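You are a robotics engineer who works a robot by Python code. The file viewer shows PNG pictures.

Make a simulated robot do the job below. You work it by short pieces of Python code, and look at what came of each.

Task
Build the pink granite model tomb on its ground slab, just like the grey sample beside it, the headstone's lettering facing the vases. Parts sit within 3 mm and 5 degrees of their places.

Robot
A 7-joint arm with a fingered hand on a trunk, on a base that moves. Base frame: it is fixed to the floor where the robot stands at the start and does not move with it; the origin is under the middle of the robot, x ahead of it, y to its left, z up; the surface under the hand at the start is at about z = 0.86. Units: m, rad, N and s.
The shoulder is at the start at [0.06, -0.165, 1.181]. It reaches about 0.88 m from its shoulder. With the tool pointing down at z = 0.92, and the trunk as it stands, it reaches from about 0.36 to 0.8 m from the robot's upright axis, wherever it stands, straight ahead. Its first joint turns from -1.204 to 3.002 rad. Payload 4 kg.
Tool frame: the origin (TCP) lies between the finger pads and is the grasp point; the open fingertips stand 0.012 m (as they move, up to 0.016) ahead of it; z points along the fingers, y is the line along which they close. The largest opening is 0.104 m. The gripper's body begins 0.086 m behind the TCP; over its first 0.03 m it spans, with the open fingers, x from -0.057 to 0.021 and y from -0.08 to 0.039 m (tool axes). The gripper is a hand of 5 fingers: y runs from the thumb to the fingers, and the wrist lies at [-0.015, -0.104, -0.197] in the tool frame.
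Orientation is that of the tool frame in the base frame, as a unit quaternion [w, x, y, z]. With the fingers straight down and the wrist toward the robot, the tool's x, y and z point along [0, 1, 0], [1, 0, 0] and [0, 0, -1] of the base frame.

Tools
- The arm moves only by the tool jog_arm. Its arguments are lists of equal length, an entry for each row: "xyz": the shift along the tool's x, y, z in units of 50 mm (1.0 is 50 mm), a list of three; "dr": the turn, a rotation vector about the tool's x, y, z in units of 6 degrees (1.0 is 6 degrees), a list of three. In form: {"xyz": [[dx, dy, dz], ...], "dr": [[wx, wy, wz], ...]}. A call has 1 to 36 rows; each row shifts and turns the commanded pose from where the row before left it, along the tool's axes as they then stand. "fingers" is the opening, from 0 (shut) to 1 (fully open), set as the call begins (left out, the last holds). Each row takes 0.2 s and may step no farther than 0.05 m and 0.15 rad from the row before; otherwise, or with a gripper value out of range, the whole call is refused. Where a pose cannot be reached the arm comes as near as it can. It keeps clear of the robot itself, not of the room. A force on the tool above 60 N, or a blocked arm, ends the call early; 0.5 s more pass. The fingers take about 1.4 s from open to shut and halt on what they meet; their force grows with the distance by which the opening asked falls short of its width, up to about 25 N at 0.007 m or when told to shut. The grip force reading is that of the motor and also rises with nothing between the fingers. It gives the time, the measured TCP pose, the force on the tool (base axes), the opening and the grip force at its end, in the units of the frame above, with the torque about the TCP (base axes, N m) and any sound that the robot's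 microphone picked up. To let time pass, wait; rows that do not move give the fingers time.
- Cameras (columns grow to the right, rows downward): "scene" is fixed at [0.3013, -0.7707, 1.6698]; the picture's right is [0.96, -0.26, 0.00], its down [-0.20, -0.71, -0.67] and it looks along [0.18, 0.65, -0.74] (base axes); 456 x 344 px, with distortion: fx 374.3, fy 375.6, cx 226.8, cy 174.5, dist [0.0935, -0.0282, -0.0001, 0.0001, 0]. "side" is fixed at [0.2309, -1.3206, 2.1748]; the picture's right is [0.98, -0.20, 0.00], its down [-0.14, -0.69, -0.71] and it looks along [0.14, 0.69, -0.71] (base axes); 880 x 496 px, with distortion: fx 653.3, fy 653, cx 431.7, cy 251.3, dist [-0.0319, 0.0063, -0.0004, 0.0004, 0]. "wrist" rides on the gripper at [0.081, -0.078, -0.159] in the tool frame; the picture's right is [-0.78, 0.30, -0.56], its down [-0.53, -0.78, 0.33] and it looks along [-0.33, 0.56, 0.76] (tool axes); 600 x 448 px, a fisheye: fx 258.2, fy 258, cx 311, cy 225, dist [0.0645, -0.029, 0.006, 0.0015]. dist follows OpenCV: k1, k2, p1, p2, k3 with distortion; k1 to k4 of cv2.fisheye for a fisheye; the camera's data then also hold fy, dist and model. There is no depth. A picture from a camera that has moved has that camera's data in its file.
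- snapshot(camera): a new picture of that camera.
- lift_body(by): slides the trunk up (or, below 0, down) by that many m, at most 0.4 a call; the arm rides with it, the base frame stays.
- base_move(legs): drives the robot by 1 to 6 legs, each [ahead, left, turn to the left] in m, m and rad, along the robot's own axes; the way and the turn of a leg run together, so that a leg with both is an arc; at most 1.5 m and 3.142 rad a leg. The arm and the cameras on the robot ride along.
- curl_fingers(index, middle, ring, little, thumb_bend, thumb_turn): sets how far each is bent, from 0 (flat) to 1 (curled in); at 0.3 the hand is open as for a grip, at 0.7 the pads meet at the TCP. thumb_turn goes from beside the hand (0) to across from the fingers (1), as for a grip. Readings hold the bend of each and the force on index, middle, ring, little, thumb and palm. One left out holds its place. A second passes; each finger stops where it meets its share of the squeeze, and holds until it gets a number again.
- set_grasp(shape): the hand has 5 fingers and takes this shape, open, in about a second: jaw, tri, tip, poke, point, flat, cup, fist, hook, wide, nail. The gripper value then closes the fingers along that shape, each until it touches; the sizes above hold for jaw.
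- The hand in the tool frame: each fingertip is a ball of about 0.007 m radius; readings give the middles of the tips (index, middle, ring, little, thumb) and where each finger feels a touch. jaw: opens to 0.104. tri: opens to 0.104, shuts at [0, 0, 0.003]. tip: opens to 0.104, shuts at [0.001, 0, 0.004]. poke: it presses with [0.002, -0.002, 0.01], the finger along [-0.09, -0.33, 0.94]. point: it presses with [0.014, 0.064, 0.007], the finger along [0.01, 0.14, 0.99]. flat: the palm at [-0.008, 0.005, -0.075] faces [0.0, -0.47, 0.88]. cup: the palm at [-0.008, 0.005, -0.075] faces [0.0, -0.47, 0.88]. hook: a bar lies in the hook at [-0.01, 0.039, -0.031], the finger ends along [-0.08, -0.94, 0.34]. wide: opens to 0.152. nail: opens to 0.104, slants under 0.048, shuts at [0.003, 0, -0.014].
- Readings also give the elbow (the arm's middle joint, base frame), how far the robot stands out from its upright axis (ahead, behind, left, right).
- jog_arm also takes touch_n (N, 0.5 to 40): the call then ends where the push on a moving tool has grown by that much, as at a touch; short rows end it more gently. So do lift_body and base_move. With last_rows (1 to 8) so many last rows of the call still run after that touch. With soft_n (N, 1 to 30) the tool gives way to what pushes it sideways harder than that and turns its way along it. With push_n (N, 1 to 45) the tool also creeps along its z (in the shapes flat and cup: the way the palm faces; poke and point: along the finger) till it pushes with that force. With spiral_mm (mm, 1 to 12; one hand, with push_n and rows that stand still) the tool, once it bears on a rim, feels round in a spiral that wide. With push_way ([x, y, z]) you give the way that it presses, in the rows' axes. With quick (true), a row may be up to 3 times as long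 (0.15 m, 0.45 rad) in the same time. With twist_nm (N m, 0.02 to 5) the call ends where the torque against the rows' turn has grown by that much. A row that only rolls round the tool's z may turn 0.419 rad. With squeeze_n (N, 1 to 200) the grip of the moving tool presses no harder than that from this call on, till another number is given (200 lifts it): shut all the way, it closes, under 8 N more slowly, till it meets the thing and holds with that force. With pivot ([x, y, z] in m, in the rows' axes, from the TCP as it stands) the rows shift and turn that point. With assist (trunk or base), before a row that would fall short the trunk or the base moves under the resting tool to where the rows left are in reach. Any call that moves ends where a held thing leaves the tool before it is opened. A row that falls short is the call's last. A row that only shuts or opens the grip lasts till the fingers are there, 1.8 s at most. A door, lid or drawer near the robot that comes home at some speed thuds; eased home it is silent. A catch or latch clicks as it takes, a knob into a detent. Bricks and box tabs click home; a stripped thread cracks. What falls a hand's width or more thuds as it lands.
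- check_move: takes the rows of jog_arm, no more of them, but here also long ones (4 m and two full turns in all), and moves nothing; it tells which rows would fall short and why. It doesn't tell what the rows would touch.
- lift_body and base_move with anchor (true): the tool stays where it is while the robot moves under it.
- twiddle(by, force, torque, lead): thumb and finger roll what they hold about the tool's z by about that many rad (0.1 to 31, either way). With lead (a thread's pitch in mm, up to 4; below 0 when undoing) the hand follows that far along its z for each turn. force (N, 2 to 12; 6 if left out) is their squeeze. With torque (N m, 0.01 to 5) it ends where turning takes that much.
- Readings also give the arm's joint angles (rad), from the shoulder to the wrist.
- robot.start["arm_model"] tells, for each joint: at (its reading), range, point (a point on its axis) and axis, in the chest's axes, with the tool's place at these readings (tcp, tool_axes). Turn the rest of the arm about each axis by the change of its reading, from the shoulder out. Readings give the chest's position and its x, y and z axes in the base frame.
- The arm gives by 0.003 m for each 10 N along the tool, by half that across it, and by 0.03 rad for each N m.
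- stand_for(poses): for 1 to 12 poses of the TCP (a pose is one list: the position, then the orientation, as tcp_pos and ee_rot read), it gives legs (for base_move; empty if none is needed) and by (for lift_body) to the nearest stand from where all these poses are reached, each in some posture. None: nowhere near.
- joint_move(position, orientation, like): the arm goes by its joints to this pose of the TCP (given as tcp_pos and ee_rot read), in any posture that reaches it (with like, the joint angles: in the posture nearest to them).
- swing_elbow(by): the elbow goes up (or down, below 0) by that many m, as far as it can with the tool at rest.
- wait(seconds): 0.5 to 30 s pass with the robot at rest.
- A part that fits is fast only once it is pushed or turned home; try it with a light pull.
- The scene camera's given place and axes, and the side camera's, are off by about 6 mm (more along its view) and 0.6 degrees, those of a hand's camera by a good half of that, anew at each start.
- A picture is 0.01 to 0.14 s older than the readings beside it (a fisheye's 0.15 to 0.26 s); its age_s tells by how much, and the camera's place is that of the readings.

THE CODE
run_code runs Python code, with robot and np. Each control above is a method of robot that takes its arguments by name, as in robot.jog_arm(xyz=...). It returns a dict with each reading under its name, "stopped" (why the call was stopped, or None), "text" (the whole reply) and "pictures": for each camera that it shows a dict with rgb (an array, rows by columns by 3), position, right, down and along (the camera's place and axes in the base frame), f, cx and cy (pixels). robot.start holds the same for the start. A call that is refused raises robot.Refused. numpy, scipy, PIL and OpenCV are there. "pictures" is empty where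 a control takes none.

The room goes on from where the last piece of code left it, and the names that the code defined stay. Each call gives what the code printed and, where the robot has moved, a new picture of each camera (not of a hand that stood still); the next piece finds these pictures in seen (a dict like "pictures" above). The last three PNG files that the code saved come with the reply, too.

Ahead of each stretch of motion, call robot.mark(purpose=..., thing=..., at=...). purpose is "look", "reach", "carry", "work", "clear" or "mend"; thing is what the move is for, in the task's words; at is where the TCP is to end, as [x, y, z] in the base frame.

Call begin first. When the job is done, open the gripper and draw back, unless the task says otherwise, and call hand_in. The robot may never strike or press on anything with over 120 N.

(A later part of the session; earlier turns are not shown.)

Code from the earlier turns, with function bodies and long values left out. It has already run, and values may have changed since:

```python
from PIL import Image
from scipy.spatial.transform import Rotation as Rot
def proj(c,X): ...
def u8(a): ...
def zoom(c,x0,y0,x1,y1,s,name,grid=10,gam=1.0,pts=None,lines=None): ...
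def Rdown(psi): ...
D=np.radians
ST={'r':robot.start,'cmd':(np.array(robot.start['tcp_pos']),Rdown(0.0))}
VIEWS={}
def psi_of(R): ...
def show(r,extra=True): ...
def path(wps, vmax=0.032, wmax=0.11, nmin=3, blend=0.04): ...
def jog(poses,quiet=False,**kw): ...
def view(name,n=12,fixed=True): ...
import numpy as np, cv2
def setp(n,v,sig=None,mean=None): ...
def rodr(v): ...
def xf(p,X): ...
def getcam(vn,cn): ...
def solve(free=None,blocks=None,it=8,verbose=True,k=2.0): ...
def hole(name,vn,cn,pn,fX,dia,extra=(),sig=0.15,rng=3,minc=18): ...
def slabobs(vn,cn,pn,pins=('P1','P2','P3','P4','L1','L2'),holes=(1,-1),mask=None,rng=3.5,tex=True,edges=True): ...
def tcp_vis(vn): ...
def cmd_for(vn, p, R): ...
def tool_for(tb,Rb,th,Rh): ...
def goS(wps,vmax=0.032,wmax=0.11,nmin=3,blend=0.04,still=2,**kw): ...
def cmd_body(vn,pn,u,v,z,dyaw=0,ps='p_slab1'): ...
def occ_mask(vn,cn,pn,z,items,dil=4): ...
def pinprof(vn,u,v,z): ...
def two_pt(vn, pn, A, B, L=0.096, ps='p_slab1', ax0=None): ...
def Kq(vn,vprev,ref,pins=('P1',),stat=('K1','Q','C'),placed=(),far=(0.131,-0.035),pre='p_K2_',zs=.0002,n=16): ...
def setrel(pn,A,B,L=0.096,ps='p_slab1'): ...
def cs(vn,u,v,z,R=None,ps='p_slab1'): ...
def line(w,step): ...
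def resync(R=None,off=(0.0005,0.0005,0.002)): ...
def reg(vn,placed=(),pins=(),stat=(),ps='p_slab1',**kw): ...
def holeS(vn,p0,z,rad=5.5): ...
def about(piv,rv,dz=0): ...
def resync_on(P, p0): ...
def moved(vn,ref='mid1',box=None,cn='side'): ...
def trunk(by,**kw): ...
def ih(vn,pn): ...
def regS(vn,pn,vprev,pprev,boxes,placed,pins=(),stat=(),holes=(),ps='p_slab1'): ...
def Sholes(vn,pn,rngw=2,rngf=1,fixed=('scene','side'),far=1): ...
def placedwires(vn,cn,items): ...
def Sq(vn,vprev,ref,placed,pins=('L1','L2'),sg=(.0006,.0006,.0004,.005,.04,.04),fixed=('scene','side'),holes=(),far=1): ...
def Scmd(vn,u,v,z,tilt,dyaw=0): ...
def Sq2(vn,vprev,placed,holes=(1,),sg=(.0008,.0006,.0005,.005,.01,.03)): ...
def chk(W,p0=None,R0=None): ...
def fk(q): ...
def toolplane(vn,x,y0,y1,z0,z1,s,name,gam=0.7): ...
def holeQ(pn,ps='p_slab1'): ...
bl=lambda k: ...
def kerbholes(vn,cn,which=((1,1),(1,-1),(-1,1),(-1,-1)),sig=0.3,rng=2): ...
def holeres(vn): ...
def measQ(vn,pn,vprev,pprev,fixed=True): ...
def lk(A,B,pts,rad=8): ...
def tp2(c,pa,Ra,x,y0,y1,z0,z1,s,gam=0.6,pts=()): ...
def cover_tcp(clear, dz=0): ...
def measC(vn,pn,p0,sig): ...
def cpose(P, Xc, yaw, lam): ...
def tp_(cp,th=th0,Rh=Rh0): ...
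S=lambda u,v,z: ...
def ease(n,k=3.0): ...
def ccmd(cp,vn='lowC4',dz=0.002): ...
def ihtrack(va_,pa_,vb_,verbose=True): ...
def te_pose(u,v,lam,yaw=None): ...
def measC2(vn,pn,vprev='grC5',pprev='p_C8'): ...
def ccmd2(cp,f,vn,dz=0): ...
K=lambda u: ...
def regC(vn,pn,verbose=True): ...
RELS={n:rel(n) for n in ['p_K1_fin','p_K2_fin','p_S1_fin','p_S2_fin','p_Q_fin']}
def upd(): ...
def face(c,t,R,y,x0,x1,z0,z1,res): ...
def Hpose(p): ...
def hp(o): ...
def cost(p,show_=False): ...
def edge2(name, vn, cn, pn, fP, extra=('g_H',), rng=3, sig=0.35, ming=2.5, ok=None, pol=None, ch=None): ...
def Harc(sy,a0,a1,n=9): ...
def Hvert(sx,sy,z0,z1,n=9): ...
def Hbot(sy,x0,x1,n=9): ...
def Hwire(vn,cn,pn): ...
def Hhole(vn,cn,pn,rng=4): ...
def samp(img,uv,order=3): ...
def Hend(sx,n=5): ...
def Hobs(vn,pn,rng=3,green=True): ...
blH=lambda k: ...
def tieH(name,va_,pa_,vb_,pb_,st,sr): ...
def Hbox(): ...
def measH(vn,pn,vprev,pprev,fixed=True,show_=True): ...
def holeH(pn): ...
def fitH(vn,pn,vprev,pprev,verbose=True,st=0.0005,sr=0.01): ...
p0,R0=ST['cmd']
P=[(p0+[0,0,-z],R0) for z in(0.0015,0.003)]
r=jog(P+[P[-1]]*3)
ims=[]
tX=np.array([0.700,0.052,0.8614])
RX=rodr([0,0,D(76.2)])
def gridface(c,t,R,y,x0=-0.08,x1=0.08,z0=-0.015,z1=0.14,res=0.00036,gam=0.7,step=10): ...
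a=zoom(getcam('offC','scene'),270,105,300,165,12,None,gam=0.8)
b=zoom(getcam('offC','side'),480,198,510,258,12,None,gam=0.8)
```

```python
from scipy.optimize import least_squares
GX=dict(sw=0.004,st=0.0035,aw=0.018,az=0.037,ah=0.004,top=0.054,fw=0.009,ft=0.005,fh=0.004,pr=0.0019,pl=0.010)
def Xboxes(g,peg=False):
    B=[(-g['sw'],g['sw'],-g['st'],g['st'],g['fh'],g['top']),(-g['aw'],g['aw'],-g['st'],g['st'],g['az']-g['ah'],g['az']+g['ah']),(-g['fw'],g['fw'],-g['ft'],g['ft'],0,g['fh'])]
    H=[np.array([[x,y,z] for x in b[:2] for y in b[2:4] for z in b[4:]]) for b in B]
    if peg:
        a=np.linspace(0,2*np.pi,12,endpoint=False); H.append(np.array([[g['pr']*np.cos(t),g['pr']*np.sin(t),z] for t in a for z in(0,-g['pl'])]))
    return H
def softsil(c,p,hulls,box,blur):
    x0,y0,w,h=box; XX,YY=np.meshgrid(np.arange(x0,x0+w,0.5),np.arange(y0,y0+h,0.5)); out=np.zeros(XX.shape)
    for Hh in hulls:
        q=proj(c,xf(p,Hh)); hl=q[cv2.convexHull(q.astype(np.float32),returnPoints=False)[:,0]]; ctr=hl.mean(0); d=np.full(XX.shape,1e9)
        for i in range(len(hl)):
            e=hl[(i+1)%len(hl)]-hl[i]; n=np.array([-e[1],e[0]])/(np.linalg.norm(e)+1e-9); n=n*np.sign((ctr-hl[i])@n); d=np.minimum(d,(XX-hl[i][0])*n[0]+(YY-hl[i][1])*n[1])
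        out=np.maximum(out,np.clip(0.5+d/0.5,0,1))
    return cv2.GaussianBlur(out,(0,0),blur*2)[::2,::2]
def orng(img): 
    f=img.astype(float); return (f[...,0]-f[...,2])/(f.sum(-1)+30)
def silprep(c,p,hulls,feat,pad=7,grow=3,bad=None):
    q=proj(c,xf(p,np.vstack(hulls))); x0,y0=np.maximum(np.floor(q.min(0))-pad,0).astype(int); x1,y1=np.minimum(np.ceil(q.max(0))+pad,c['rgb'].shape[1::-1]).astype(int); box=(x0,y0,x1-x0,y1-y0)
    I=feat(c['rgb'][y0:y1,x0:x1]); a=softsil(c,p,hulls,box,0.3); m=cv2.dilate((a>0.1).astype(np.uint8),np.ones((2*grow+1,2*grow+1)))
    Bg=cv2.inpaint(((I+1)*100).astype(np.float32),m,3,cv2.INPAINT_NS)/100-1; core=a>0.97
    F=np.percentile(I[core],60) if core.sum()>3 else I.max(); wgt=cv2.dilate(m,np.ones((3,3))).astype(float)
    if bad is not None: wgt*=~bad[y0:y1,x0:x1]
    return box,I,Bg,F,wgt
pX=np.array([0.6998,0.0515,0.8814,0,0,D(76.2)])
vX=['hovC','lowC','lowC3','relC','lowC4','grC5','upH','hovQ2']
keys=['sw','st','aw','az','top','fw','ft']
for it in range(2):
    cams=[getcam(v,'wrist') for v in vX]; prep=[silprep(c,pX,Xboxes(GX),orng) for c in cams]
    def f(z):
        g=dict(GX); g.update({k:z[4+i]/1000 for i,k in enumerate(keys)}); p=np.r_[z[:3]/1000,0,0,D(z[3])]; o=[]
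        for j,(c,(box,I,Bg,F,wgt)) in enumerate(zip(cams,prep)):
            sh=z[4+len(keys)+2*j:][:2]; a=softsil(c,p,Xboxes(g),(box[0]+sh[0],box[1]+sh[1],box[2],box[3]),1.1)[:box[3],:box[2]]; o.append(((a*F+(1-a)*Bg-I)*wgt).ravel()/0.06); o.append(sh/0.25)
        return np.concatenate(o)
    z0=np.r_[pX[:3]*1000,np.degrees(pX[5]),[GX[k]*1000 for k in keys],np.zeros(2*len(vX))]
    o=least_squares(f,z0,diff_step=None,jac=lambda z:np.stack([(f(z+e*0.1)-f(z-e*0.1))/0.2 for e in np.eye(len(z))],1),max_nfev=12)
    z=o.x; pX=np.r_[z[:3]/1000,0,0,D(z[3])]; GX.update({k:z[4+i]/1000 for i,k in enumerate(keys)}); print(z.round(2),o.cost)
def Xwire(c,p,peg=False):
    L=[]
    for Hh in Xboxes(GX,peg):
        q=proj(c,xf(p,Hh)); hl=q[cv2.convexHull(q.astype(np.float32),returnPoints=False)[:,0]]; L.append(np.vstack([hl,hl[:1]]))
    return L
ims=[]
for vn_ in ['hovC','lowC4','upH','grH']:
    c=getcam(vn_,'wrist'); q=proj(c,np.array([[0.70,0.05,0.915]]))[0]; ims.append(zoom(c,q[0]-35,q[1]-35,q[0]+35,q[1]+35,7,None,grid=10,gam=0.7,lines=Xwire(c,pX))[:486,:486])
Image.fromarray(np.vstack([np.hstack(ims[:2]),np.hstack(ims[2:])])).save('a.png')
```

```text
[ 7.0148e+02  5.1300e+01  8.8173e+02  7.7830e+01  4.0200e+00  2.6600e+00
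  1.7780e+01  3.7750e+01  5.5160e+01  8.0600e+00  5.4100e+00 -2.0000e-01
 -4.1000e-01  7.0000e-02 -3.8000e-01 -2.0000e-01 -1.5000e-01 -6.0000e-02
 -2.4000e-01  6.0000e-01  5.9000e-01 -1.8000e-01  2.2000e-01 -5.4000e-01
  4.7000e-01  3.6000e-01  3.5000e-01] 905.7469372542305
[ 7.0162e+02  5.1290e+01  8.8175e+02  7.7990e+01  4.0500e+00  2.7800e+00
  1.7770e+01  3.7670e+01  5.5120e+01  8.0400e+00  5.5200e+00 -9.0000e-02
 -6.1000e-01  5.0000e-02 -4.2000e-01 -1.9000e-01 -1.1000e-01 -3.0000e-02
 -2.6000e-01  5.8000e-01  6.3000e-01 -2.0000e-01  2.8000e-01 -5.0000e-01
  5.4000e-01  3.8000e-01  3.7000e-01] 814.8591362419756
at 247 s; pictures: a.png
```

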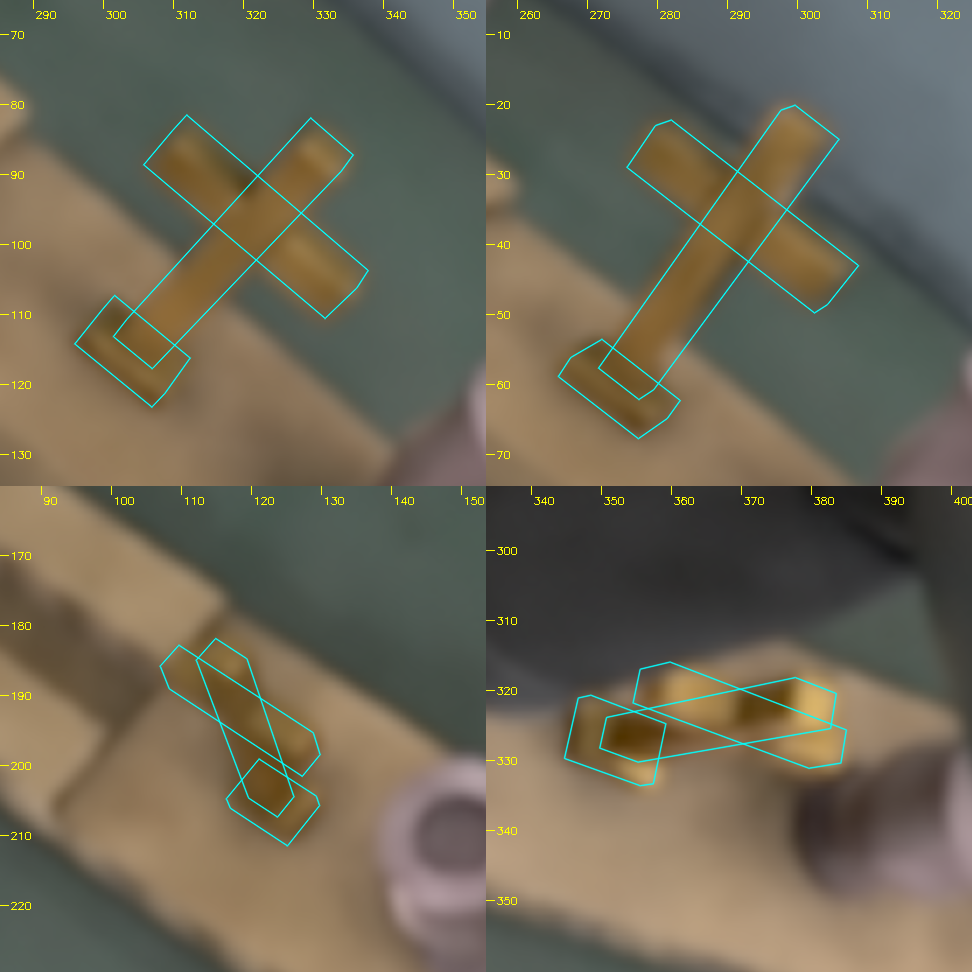

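```python
import inspect
print(list(VIEWS.keys()))
print(GX, pX)
c=getcam('dnH3','side'); zoom(c,330,60,730,380,3,'a.png',grid=20)
c=getcam('dnH3','wrist'); zoom(c,0,0,600,448,2,'b.png',grid=50)
c=getcam('hovH','wrist'); zoom(c,0,0,600,448,2,'c.png',grid=50)
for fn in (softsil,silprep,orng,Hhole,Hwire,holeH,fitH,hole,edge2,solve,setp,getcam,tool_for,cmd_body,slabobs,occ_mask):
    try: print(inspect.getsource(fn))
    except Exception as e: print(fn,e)
```

```text
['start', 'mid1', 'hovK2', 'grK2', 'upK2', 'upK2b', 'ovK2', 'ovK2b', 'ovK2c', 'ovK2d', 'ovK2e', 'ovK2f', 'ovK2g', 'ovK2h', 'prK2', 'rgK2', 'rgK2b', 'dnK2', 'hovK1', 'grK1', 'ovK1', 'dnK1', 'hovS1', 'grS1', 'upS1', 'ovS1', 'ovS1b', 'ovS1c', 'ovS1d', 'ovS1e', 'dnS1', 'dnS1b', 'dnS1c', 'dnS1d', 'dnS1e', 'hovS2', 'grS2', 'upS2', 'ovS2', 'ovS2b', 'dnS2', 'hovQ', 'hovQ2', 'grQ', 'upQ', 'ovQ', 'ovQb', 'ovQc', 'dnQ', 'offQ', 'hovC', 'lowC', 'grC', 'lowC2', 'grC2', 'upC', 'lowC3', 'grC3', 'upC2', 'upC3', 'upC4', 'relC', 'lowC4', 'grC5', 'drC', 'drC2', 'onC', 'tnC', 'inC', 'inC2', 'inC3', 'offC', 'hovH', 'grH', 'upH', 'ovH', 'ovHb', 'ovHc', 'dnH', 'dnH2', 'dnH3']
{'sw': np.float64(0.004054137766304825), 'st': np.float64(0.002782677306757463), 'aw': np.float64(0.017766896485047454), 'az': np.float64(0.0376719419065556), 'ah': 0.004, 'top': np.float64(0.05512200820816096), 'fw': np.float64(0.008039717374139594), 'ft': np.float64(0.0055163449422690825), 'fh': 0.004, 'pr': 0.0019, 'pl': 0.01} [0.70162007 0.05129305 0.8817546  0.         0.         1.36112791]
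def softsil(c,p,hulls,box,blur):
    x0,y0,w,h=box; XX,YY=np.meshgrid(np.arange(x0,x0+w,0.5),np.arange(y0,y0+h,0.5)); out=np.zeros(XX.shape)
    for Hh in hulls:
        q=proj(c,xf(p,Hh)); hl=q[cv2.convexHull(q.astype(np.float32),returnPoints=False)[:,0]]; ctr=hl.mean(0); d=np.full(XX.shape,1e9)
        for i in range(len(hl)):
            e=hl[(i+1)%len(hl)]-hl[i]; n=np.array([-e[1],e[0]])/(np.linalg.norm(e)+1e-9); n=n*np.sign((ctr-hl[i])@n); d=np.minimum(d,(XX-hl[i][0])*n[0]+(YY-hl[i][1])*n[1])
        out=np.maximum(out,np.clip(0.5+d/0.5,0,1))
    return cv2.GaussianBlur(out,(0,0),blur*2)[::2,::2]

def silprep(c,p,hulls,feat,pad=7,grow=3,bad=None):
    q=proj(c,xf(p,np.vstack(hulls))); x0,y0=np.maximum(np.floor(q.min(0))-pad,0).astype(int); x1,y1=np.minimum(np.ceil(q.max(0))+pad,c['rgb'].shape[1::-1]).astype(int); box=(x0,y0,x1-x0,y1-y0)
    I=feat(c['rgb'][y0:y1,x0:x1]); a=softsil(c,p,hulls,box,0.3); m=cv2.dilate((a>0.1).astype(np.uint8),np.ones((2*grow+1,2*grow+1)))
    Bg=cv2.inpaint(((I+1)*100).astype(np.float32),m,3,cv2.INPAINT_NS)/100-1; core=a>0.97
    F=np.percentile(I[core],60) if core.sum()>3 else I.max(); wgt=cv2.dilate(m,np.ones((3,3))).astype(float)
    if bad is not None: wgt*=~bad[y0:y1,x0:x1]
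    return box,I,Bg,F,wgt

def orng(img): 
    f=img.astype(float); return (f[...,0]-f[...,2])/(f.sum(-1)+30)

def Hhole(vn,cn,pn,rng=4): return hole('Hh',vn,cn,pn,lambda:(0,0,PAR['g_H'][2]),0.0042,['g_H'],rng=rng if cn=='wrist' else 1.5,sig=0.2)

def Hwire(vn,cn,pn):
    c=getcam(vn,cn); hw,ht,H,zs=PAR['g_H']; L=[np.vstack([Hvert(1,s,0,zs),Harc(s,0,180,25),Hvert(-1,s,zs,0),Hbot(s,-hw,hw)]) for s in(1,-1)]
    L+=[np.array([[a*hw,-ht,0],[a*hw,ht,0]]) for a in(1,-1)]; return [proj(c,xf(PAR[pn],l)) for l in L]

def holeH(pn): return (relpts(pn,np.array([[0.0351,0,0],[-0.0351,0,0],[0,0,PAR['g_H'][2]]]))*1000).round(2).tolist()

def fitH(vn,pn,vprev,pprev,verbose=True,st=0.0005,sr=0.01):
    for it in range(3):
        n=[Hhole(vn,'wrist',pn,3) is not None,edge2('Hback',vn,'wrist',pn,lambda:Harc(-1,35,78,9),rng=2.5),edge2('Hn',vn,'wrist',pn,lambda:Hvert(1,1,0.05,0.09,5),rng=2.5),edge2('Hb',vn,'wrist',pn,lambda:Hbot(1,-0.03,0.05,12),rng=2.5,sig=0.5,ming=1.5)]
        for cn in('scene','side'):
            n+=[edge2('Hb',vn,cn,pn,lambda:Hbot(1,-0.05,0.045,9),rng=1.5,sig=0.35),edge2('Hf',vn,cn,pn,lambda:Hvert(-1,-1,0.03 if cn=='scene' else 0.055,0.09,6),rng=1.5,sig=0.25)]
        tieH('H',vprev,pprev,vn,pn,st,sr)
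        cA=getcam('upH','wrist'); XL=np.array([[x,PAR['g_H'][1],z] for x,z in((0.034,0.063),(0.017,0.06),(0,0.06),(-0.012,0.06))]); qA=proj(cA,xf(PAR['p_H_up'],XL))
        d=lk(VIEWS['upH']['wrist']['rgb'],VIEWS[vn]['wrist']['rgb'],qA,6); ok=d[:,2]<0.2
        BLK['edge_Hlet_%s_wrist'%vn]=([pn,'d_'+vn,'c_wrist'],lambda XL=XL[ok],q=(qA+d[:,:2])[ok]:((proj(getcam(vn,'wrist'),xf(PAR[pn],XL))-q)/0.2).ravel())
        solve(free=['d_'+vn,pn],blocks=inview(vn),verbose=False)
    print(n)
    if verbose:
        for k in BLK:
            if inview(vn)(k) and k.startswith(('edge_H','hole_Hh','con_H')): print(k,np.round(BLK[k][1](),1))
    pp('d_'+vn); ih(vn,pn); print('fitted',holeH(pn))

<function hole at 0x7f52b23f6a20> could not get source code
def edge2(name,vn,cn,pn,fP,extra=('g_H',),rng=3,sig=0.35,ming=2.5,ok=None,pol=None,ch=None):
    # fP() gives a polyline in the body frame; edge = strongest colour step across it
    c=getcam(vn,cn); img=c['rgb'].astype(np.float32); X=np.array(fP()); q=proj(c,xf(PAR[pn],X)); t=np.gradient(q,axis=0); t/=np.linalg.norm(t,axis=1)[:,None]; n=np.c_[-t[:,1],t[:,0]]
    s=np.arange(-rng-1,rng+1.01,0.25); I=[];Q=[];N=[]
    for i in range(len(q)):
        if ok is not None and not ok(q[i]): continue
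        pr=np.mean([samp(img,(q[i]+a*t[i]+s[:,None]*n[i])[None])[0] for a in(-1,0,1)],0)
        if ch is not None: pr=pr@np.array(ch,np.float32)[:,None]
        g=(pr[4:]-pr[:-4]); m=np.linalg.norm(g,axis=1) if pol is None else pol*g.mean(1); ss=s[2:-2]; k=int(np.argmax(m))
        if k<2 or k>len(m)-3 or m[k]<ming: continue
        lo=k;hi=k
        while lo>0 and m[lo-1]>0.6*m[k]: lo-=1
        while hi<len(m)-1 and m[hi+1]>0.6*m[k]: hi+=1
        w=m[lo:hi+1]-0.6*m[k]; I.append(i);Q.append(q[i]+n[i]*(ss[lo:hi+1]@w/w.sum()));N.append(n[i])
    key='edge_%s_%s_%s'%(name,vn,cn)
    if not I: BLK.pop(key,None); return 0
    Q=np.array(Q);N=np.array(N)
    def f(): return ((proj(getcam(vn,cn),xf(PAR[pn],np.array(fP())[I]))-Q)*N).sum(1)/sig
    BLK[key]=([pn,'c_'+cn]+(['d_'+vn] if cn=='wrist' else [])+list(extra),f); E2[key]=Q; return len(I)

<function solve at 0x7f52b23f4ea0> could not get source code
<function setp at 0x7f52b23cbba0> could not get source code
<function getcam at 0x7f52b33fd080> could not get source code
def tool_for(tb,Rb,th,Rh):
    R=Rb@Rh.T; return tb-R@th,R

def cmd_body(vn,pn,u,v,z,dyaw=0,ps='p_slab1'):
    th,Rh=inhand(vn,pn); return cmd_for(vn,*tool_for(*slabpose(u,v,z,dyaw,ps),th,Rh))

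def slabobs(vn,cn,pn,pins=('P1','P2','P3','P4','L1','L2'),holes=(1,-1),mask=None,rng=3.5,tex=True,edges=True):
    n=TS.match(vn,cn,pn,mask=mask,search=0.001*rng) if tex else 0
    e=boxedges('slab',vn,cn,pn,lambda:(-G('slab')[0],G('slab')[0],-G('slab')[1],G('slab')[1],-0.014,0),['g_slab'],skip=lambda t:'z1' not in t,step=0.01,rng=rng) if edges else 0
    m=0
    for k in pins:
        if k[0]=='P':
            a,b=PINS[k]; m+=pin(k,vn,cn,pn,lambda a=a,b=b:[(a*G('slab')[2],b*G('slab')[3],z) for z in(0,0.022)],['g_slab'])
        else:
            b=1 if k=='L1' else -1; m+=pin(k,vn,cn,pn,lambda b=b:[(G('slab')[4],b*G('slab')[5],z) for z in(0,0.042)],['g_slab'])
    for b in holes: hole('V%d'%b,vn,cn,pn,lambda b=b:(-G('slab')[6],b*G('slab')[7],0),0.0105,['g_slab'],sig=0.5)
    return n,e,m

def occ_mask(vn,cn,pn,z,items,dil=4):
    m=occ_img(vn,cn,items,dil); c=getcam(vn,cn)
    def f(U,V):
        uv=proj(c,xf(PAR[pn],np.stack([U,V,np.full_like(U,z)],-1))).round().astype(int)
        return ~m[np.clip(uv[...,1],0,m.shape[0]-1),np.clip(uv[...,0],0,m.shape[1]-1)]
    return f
at 247 s; pictures: a.png, b.png, c.png
```

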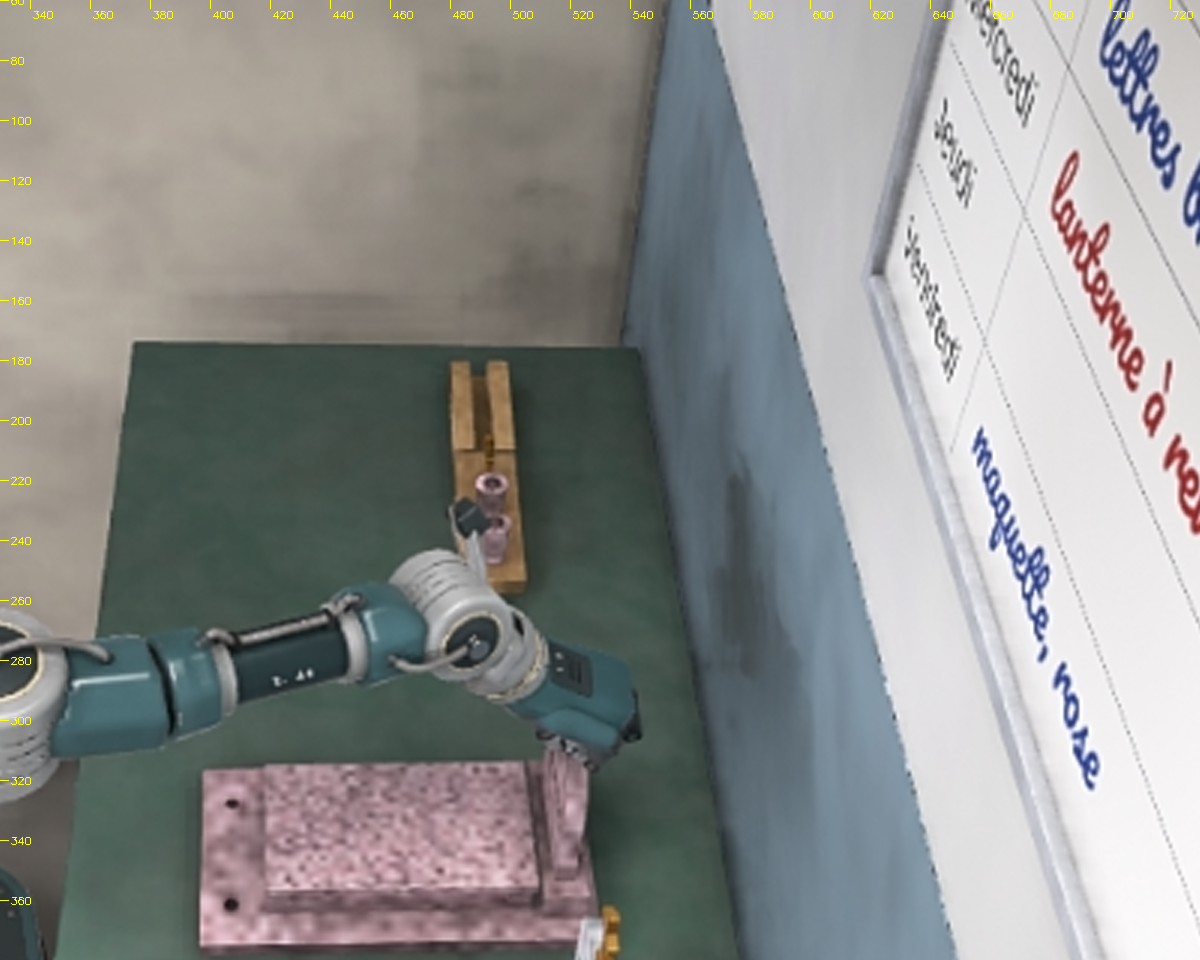

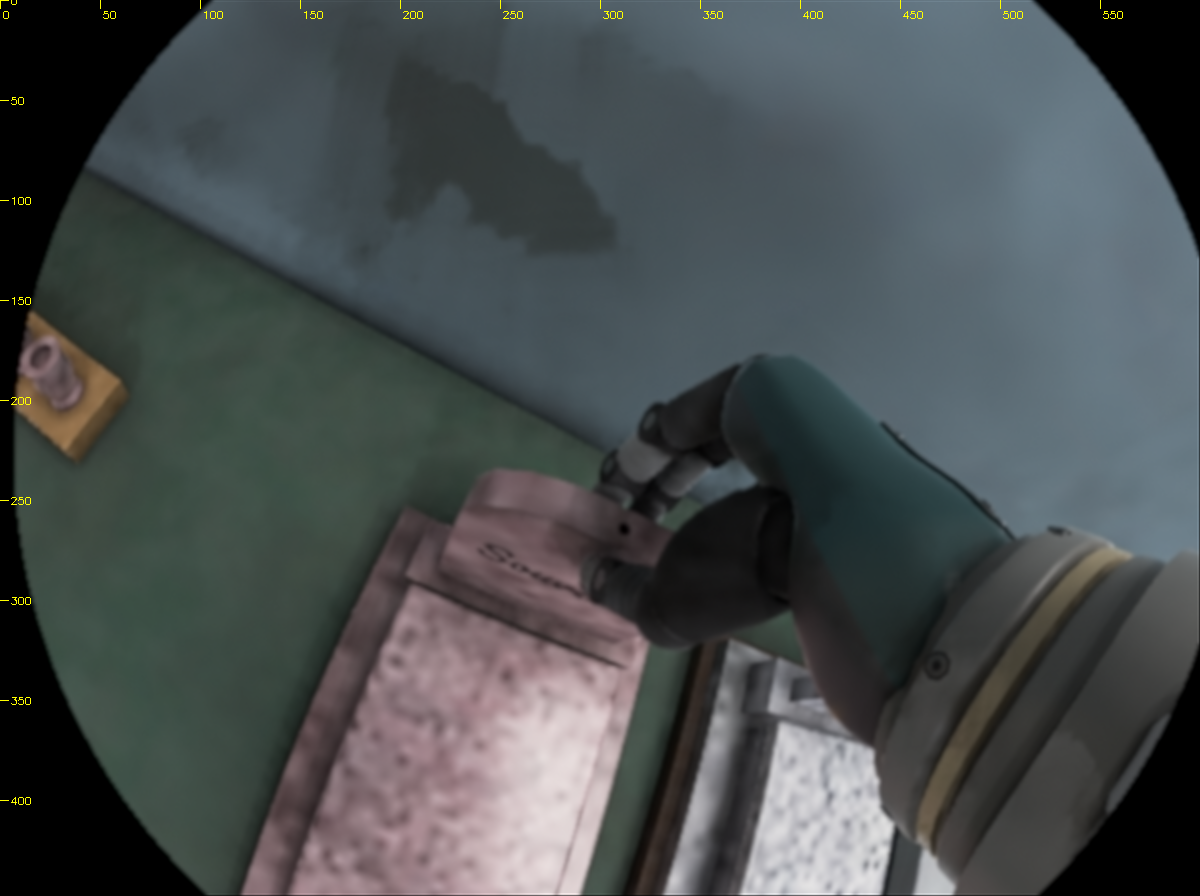

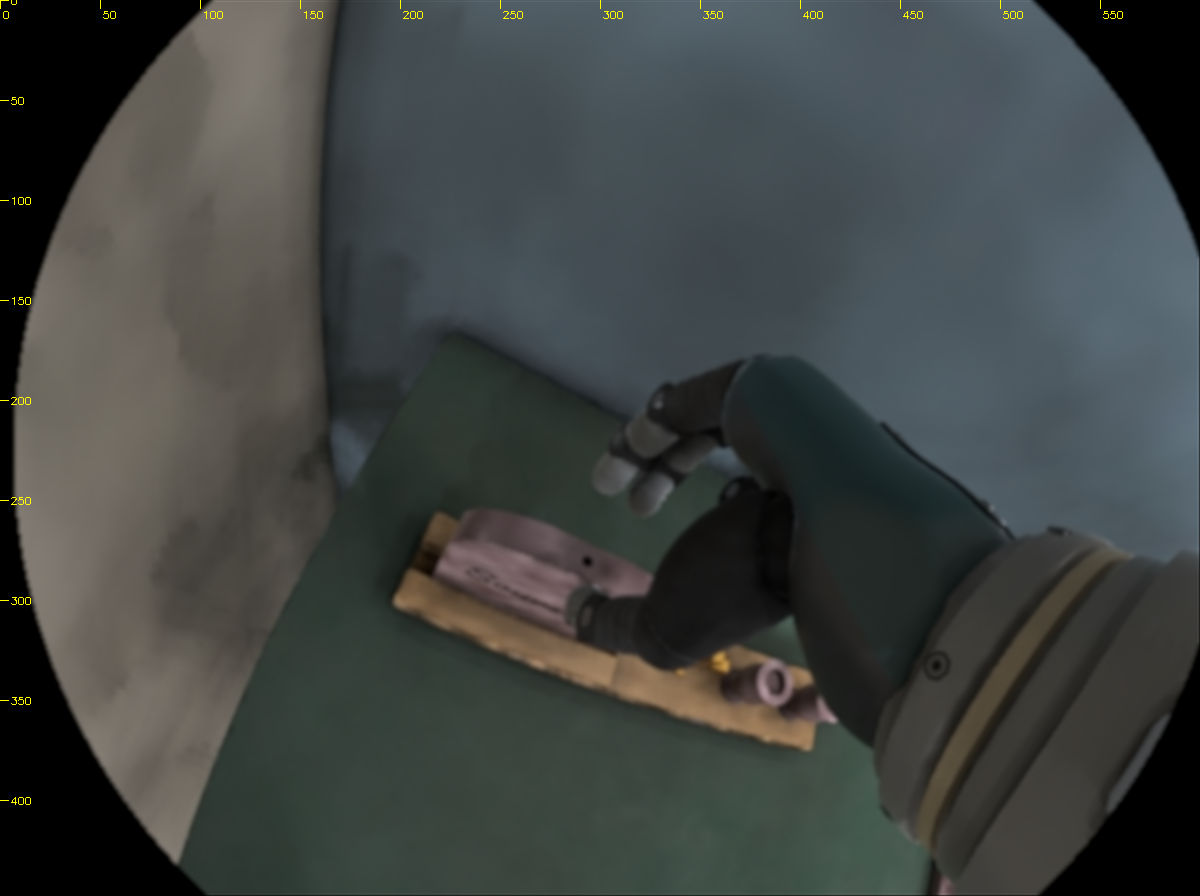

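```python
p0,R0=ST['cmd']
psiX=D(-12.3)
RX=Rdown(psiX)
print(RX.round(3), psi_of(RX))
hovX=np.array([0.7016,0.0513,0.964])
W=[(p0+[0,0,0.062],R0),(np.array([0.66,-0.27,1.085]),RX),(np.array([0.698,0.03,1.02]),RX),(hovX,RX)]
P=path(W,vmax=0.036,wmax=0.11,blend=0.04)
print(len(P))
for q in P: print(q[0].round(3), round(psi_of(q[1]),1))
print(chk(P))
print(chk(P+[(np.array([0.7016,0.0513,0.92]),RX)]))
# offset between commanded and seen tool in earlier views near the rack
for vn in ('hovH','grH','upH','dnH3','ovH'):
    pa,Ra=tcp_vis(vn); pc,Rc=VIEWS[vn]['cmd']; print(vn,((pa-pc)*1000).round(1),np.degrees(Rot.from_matrix(Ra@Rc.T).as_rotvec()).round(2),((pa-np.array(VIEWS[vn]['r']['tcp_pos']))*1000).round(1))
```

```text
[[ 0.213  0.977  0.   ]
 [ 0.977 -0.213  0.   ]
 [ 0.     0.    -1.   ]] -12.3
18
[ 0.636 -0.399  1.025] -12.7
[ 0.636 -0.398  1.048] -12.7
[ 0.638 -0.386  1.072] -12.6
[ 0.644 -0.356  1.079] -12.5
[ 0.65  -0.321  1.081] -12.4
[ 0.657 -0.287  1.083] -12.4
[ 0.662 -0.253  1.08 ] -12.3
[ 0.667 -0.219  1.074] -12.3
[ 0.671 -0.185  1.066] -12.3
[ 0.675 -0.15   1.059] -12.3
[ 0.679 -0.116  1.052] -12.3
[ 0.684 -0.082  1.044] -12.3
[ 0.688 -0.048  1.037] -12.3
[ 0.692 -0.014  1.03 ] -12.3
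[0.697 0.018 1.02 ] -12.3
[0.699 0.039 0.997] -12.3
[0.701 0.047 0.975] -12.3
[0.702 0.051 0.964] -12.3
every row is in reach
every row is in reach
hovH [-1.1  0.8 -2. ] [-0.21 -0.01 -0.13] [-2.   2.3  0.4]
grH [-3.1  0.8 -1.1] [-0.33 -0.04  0.06] [-1.4  2.6  1.5]
upH [-1.5  1.3  0.1] [-0.03  0.22 -0.21] [-2.5  0.6  1.3]
dnH3 [-1.2  3.2  5.8] [-0.39 -0.39  0.09] [-0.8  2.9  1.9]
ovH [-1.4  0.5  3.4] [-0.27 -0.02 -0.1 ] [0.3 1.9 1. ]
at 247 s; pictures: scene, wrist, side
```

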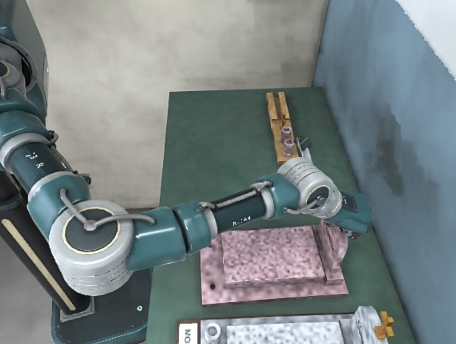

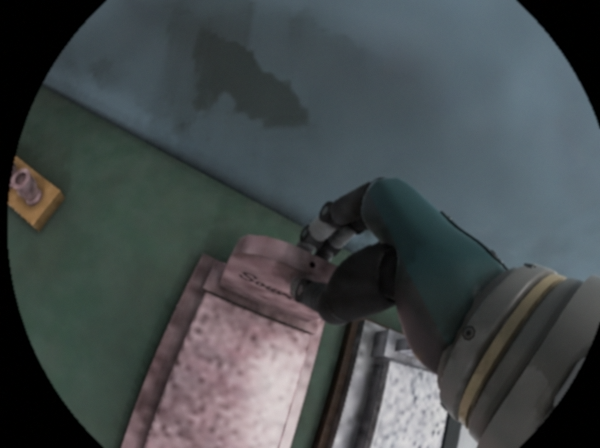

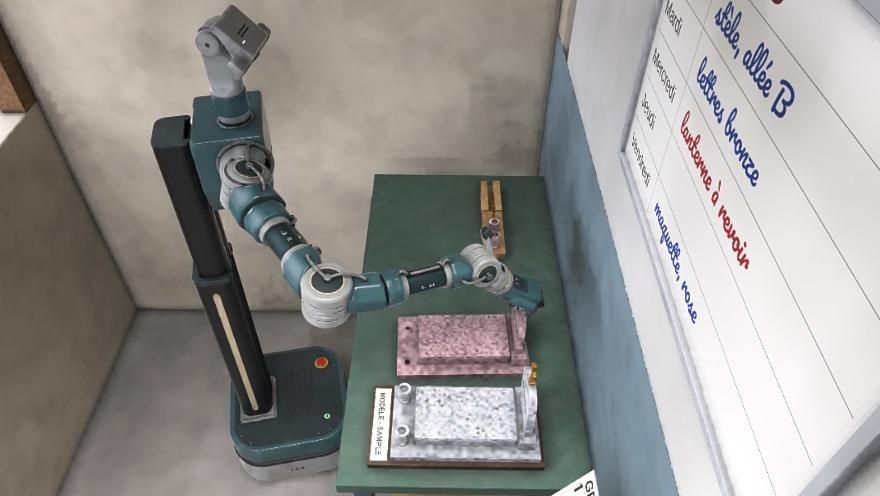

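```python
robot.mark(purpose='clear',thing='headstone',at=[0.636,-0.398,1.075])
rel_=(p0+[0,0,0.002],R0)
r=jog([rel_]*3,fingers=0.32,quiet=True); print(r['gripper_width'],r['contact_force'],r['stopped'])
W=[(p0+[0,0,0.062],R0),(np.array([0.66,-0.27,1.085]),RX),(np.array([0.698,0.03,1.02]),RX),(hovX,RX)]
P=path(W,vmax=0.036,wmax=0.11,blend=0.04)
robot.mark(purpose='reach',thing='cross',at=[0.7016,0.0513,0.922])
r=jog(P+[P[-1]]*4)
view('hovX')
c=getcam('hovX','wrist')
zoom(c,220,190,400,370,6,'a.png',lines=Xwire(c,pX))
c=getcam('hovX','scene'); zoom(c,180,190,380,344,5,'b.png',grid=20)
```

```text
0.0333 [0.3, -0.5, 0.3] None
t 252.6 stopped None tcp [0.7004, 0.052, 0.9607] psi -12.34 zaxis [ 0.0053 -0.0034 -1.    ] | err mm [-1.2  0.7 -3.3] deg [-0.2  -0.3  -0.04]
  F [0.2, 0.2, -0.7] T [0.01, -0.01, 0.0] w 0.0329 gf 0.0 ff [0.1, 0.0, 0.0, 0.1, 0.0, 0.0]
   mean force: [-0.01, 0.24, -0.25]
   fingertips: [[0.009, 0.0233, 0.0037], [-0.0091, 0.0231, 0.0031], [-0.0251, -0.007, -0.0557], [-0.0369, -0.008, -0.0617], [-0.0011, -0.0253, 0.0032]]
   joint angles: [1.33, 0.119, -1.538, 1.063, 0.724, -1.241, 1.309]
   elbow: [0.3911, -0.1864, 1.201]
   joints allow a turn about the tool's z of: [0.698, -1.571]
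   chest position: [0.0056, -0.0005, 1.281]
hovX cam in tool [ 0.0825 -0.0781 -0.1606]
at 253 s; pictures: scene, wrist, side, a.png, b.png
```

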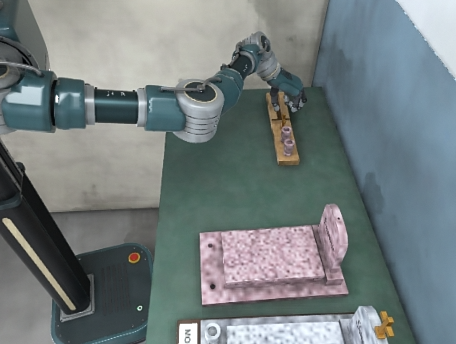

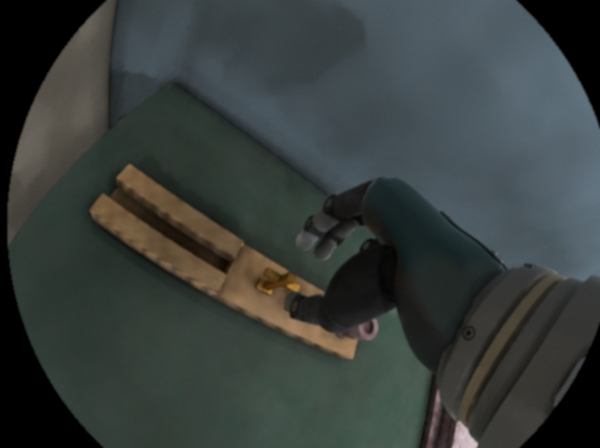

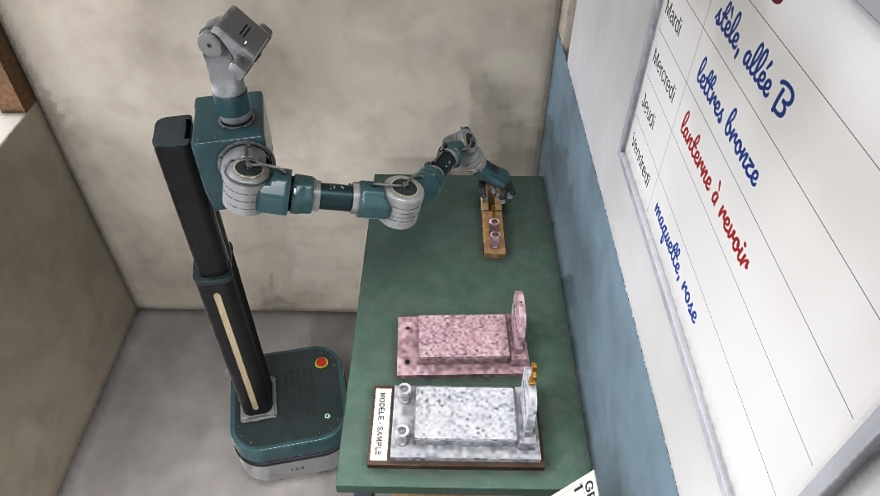

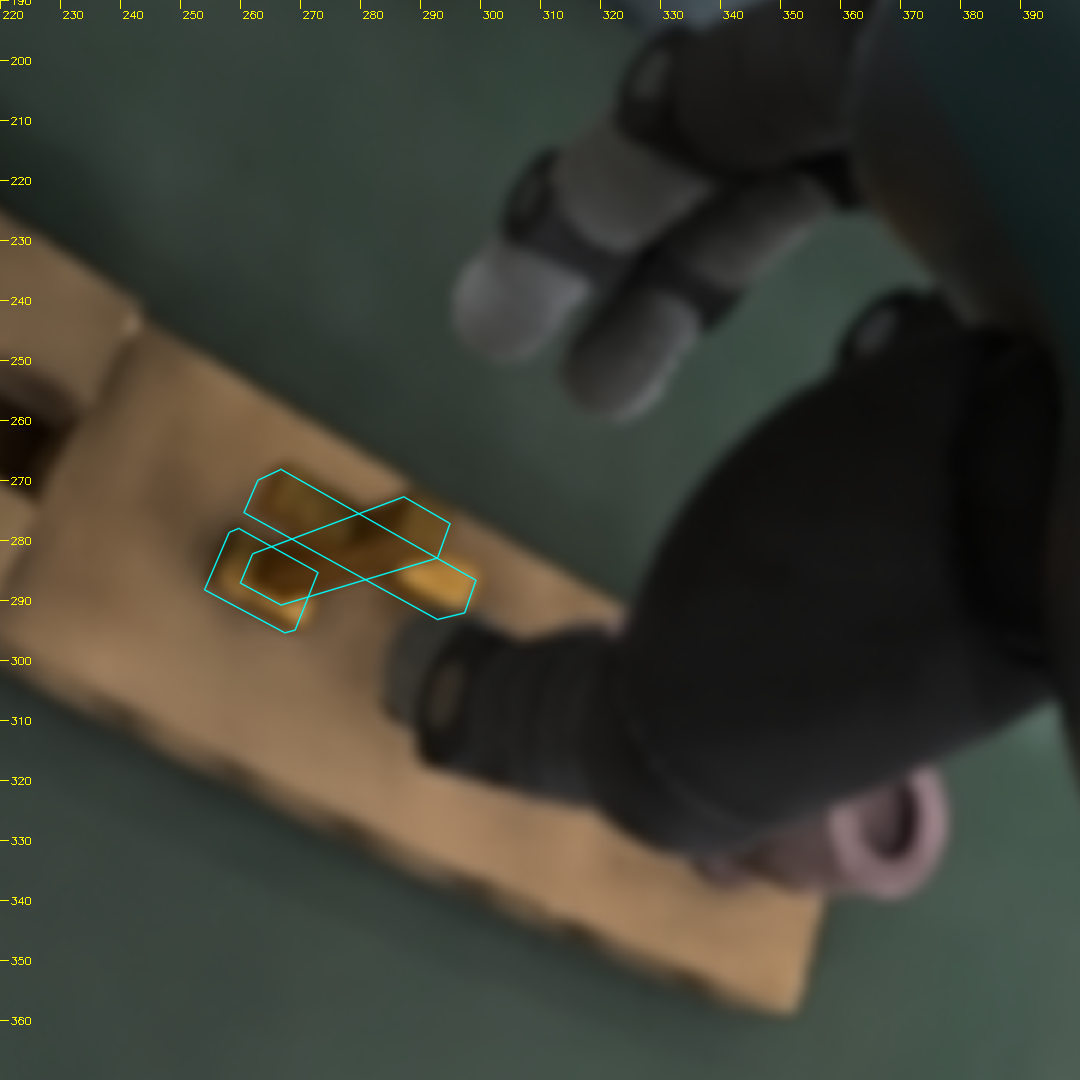

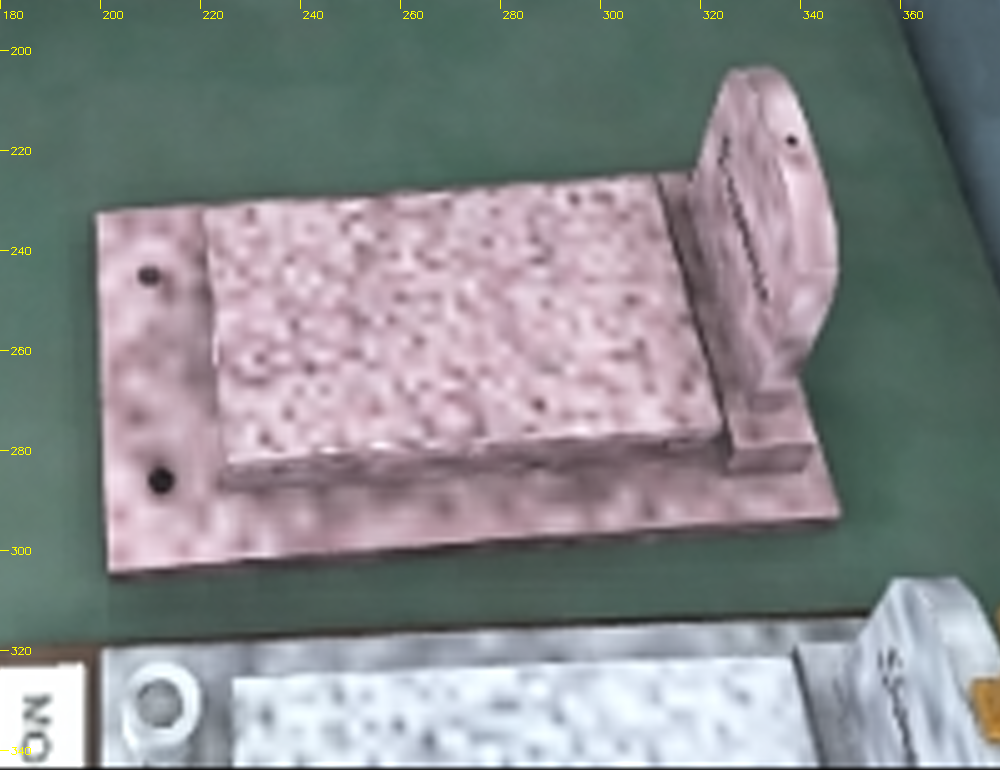

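```python
from scipy.optimize import least_squares
def gold(img):
    f=img.astype(float); return (f[...,0]+f[...,1]-2*f[...,2])/(f.sum(-1)+10)
c=getcam('hovX','wrist')
g_=gold(c['rgb']); zoom(np.repeat(np.clip(g_*300,0,255)[...,None],3,2),240,250,320,310,12,'a.png',lines=Xwire(c,pX))
zoom(c,240,250,320,310,12,'b.png',gam=0.7)
```

```text
at 253 s; pictures: a.png, b.png
```

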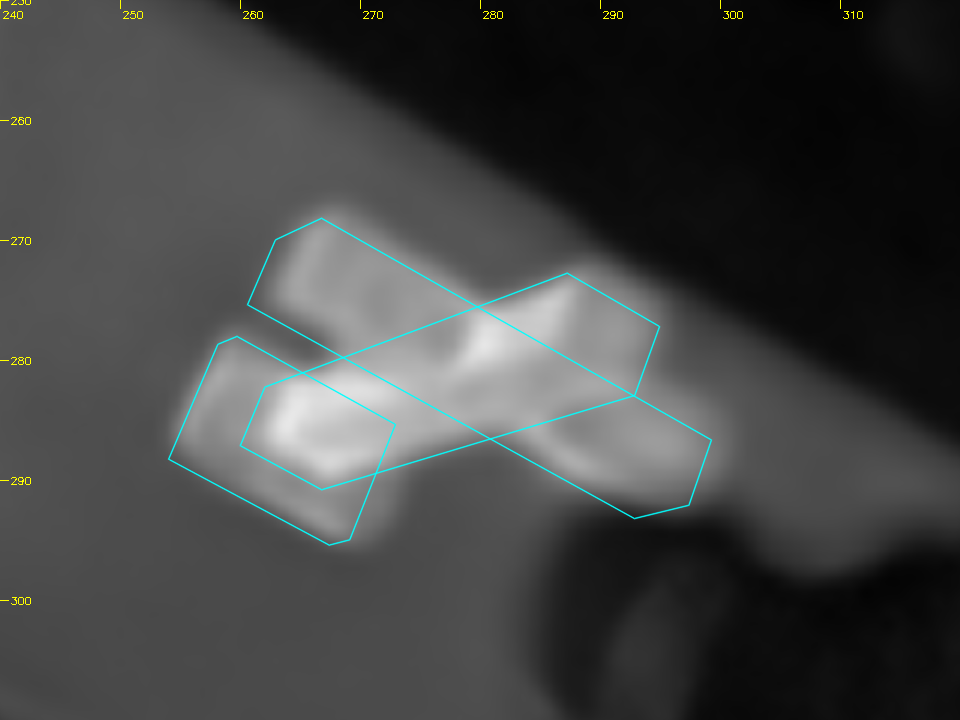

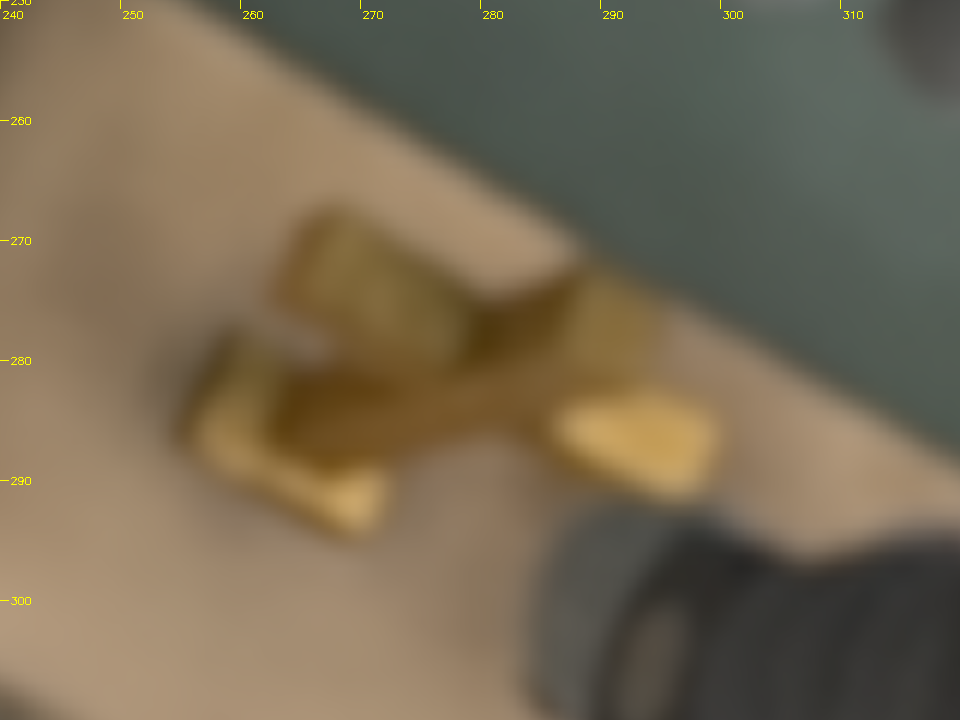

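```python
c=getcam('hovX','wrist')
print(np.percentile(g_[275:290,262:295],[10,30,50,70,90]), g_[300,262], g_[262,270])
def goldc(img): return np.clip(gold(img),-0.1,0.52)
box,I,Bg,F,wgt=silprep(c,pX,Xboxes(GX),goldc,pad=7,grow=3)
F=0.52
keys=['sw','st','aw','az','top','fw','ft']
def res(x,prior=True):
    p=pX.copy(); p[:3]+=x[:3]*1e-3; p[5]+=D(x[3]); g=dict(GX)
    for i,k in enumerate(keys): g[k]=GX[k]+x[4+i]*1e-3
    a=softsil(c,p,Xboxes(g),box,0.9)
    return np.r_[((Bg+(F-Bg)*a-I)*wgt/0.08).ravel(), x[2]/0.7, x[3]/3, x[4:]/1.0]
s=least_squares(res,np.zeros(11),diff_step=None,x_scale=1,jac='3-point',max_nfev=30)
print(s.x.round(2), s.cost)
pX2=pX.copy(); pX2[:3]+=s.x[:3]*1e-3; pX2[5]+=D(s.x[3]); GX0=dict(GX); GX2=dict(GX)
for i,k in enumerate(keys): GX2[k]=GX[k]+s.x[4+i]*1e-3
print({k:round(v*1000,2) for k,v in GX2.items()}, pX2, np.degrees(pX2[5])-90)
GX=GX2
zoom(c,240,250,320,310,12,'b.png',gam=0.7,lines=Xwire(c,pX2))
pa,Ra=tcp_vis('hovX'); print(pa,psi_of(Ra),Ra[:,2])
print('cross centre in tool',((xf(pX2,np.array([[0,0,GX['az']]]))[0]-pa)@Ra*1000).round(2))
```

```text
[0.40563854 0.49716474 0.53312159 0.58578673 0.6768615 ] 0.24674327163403975 0.27644350699184306
[ 0.7  -0.46  0.17  0.46 -0.24  0.44 -0.75  0.17  1.38  0.73 -0.18] 82.76268710582697
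{'sw': np.float64(3.82), 'st': np.float64(3.22), 'aw': np.float64(17.01), 'az': np.float64(37.84), 'ah': 4.0, 'top': np.float64(56.5), 'fw': np.float64(8.77), 'ft': np.float64(5.34), 'fh': 4.0, 'pr': 1.9, 'pl': 10.0} [0.70231571 0.05083185 0.88192044 0.         0.         1.3691402 ] -11.554045069676008
[0.70071597 0.05342153 0.9623989 ] -12.25461847742562 [ 0.00495986 -0.00420807 -0.99997885]
cross centre in tool [-2.06  1.87 42.65]
at 253 s; pictures: b.png
```

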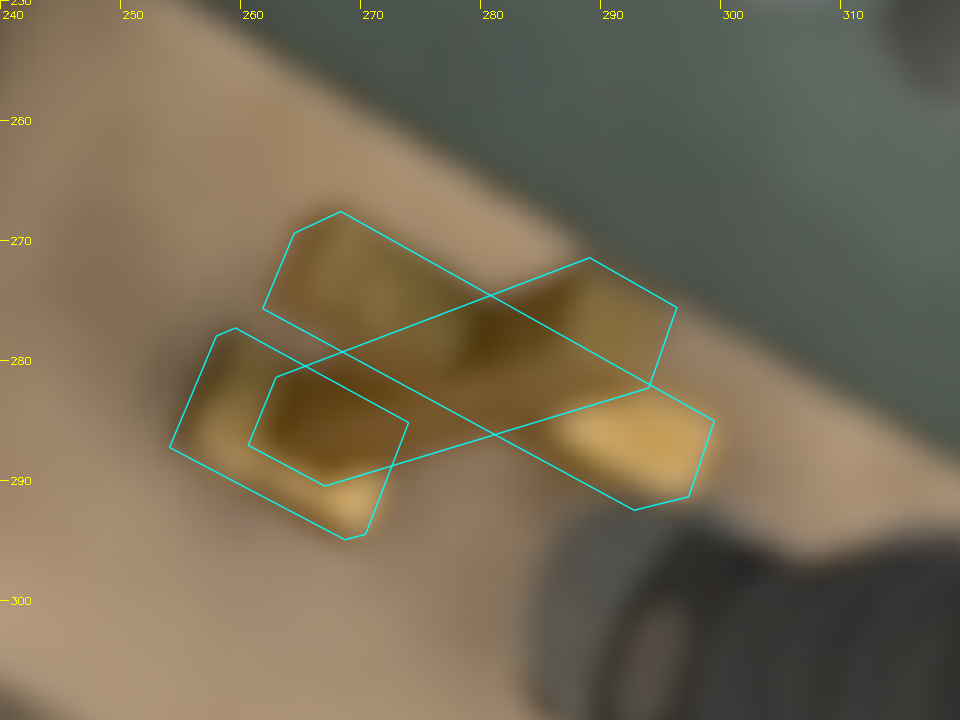

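```python
cX=xf(pX2,np.array([[0,0,GX['az']]]))[0]
RXg=Rdown(D(-11.7))
tgt=cX-RXg@np.array([-0.0005,0.001,0.003])
w=cmd_for('hovX',tgt,RXg); print(w[0],psi_of(w[1]),w[1][:,2])
robot.mark(purpose='reach',thing='cross',at=tgt.round(4).tolist())
r=goS([w],vmax=0.015,still=4,fingers=0.22)
view('lowX')
c=getcam('lowX','wrist')
zoom(c,240,220,360,330,9,'a.png',gam=0.7,lines=Xwire(c,pX2))
pa,Ra=tcp_vis('lowX'); print('cross centre in tool',((cX-pa)@Ra*1000).round(2))
```

```text
[0.70232191 0.04940272 0.92436599] -11.744375855281257 [-0.0050004   0.00415982 -0.99997885]
t 254.5 stopped None tcp [0.7014, 0.0496, 0.922] psi -11.86 zaxis [ 0.0038 -0.0047 -1.    ] | err mm [-0.9  0.2 -2.4] deg [-0.51 -0.5  -0.11]
  F [0.2, 0.5, 0.2] T [0.01, 0.01, -0.01] w 0.0222 gf 0.1 ff [0.0, 0.1, 0.0, 0.0, 0.1, 0.0]
   mean force: [-0.08, -0.26, 0.04]
   fingertips: [[0.0086, 0.0198, 0.0041], [-0.0084, 0.018, 0.0041], [-0.0251, -0.007, -0.0557], [-0.0369, -0.008, -0.0617], [0.0007, -0.0202, 0.0031]]
   joint angles: [1.267, 0.099, -1.55, 0.998, 0.681, -1.169, 1.311]
   elbow: [0.386, -0.1779, 1.1785]
   joints allow a turn about the tool's z of: [0.698, -1.396]
   chest position: [0.0055, -0.0005, 1.281]
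lowX cam in tool [ 0.0822 -0.079  -0.159 ]
cross centre in tool [-0.13  1.77  1.96]
at 255 s; pictures: scene, wrist, side, a.png
```

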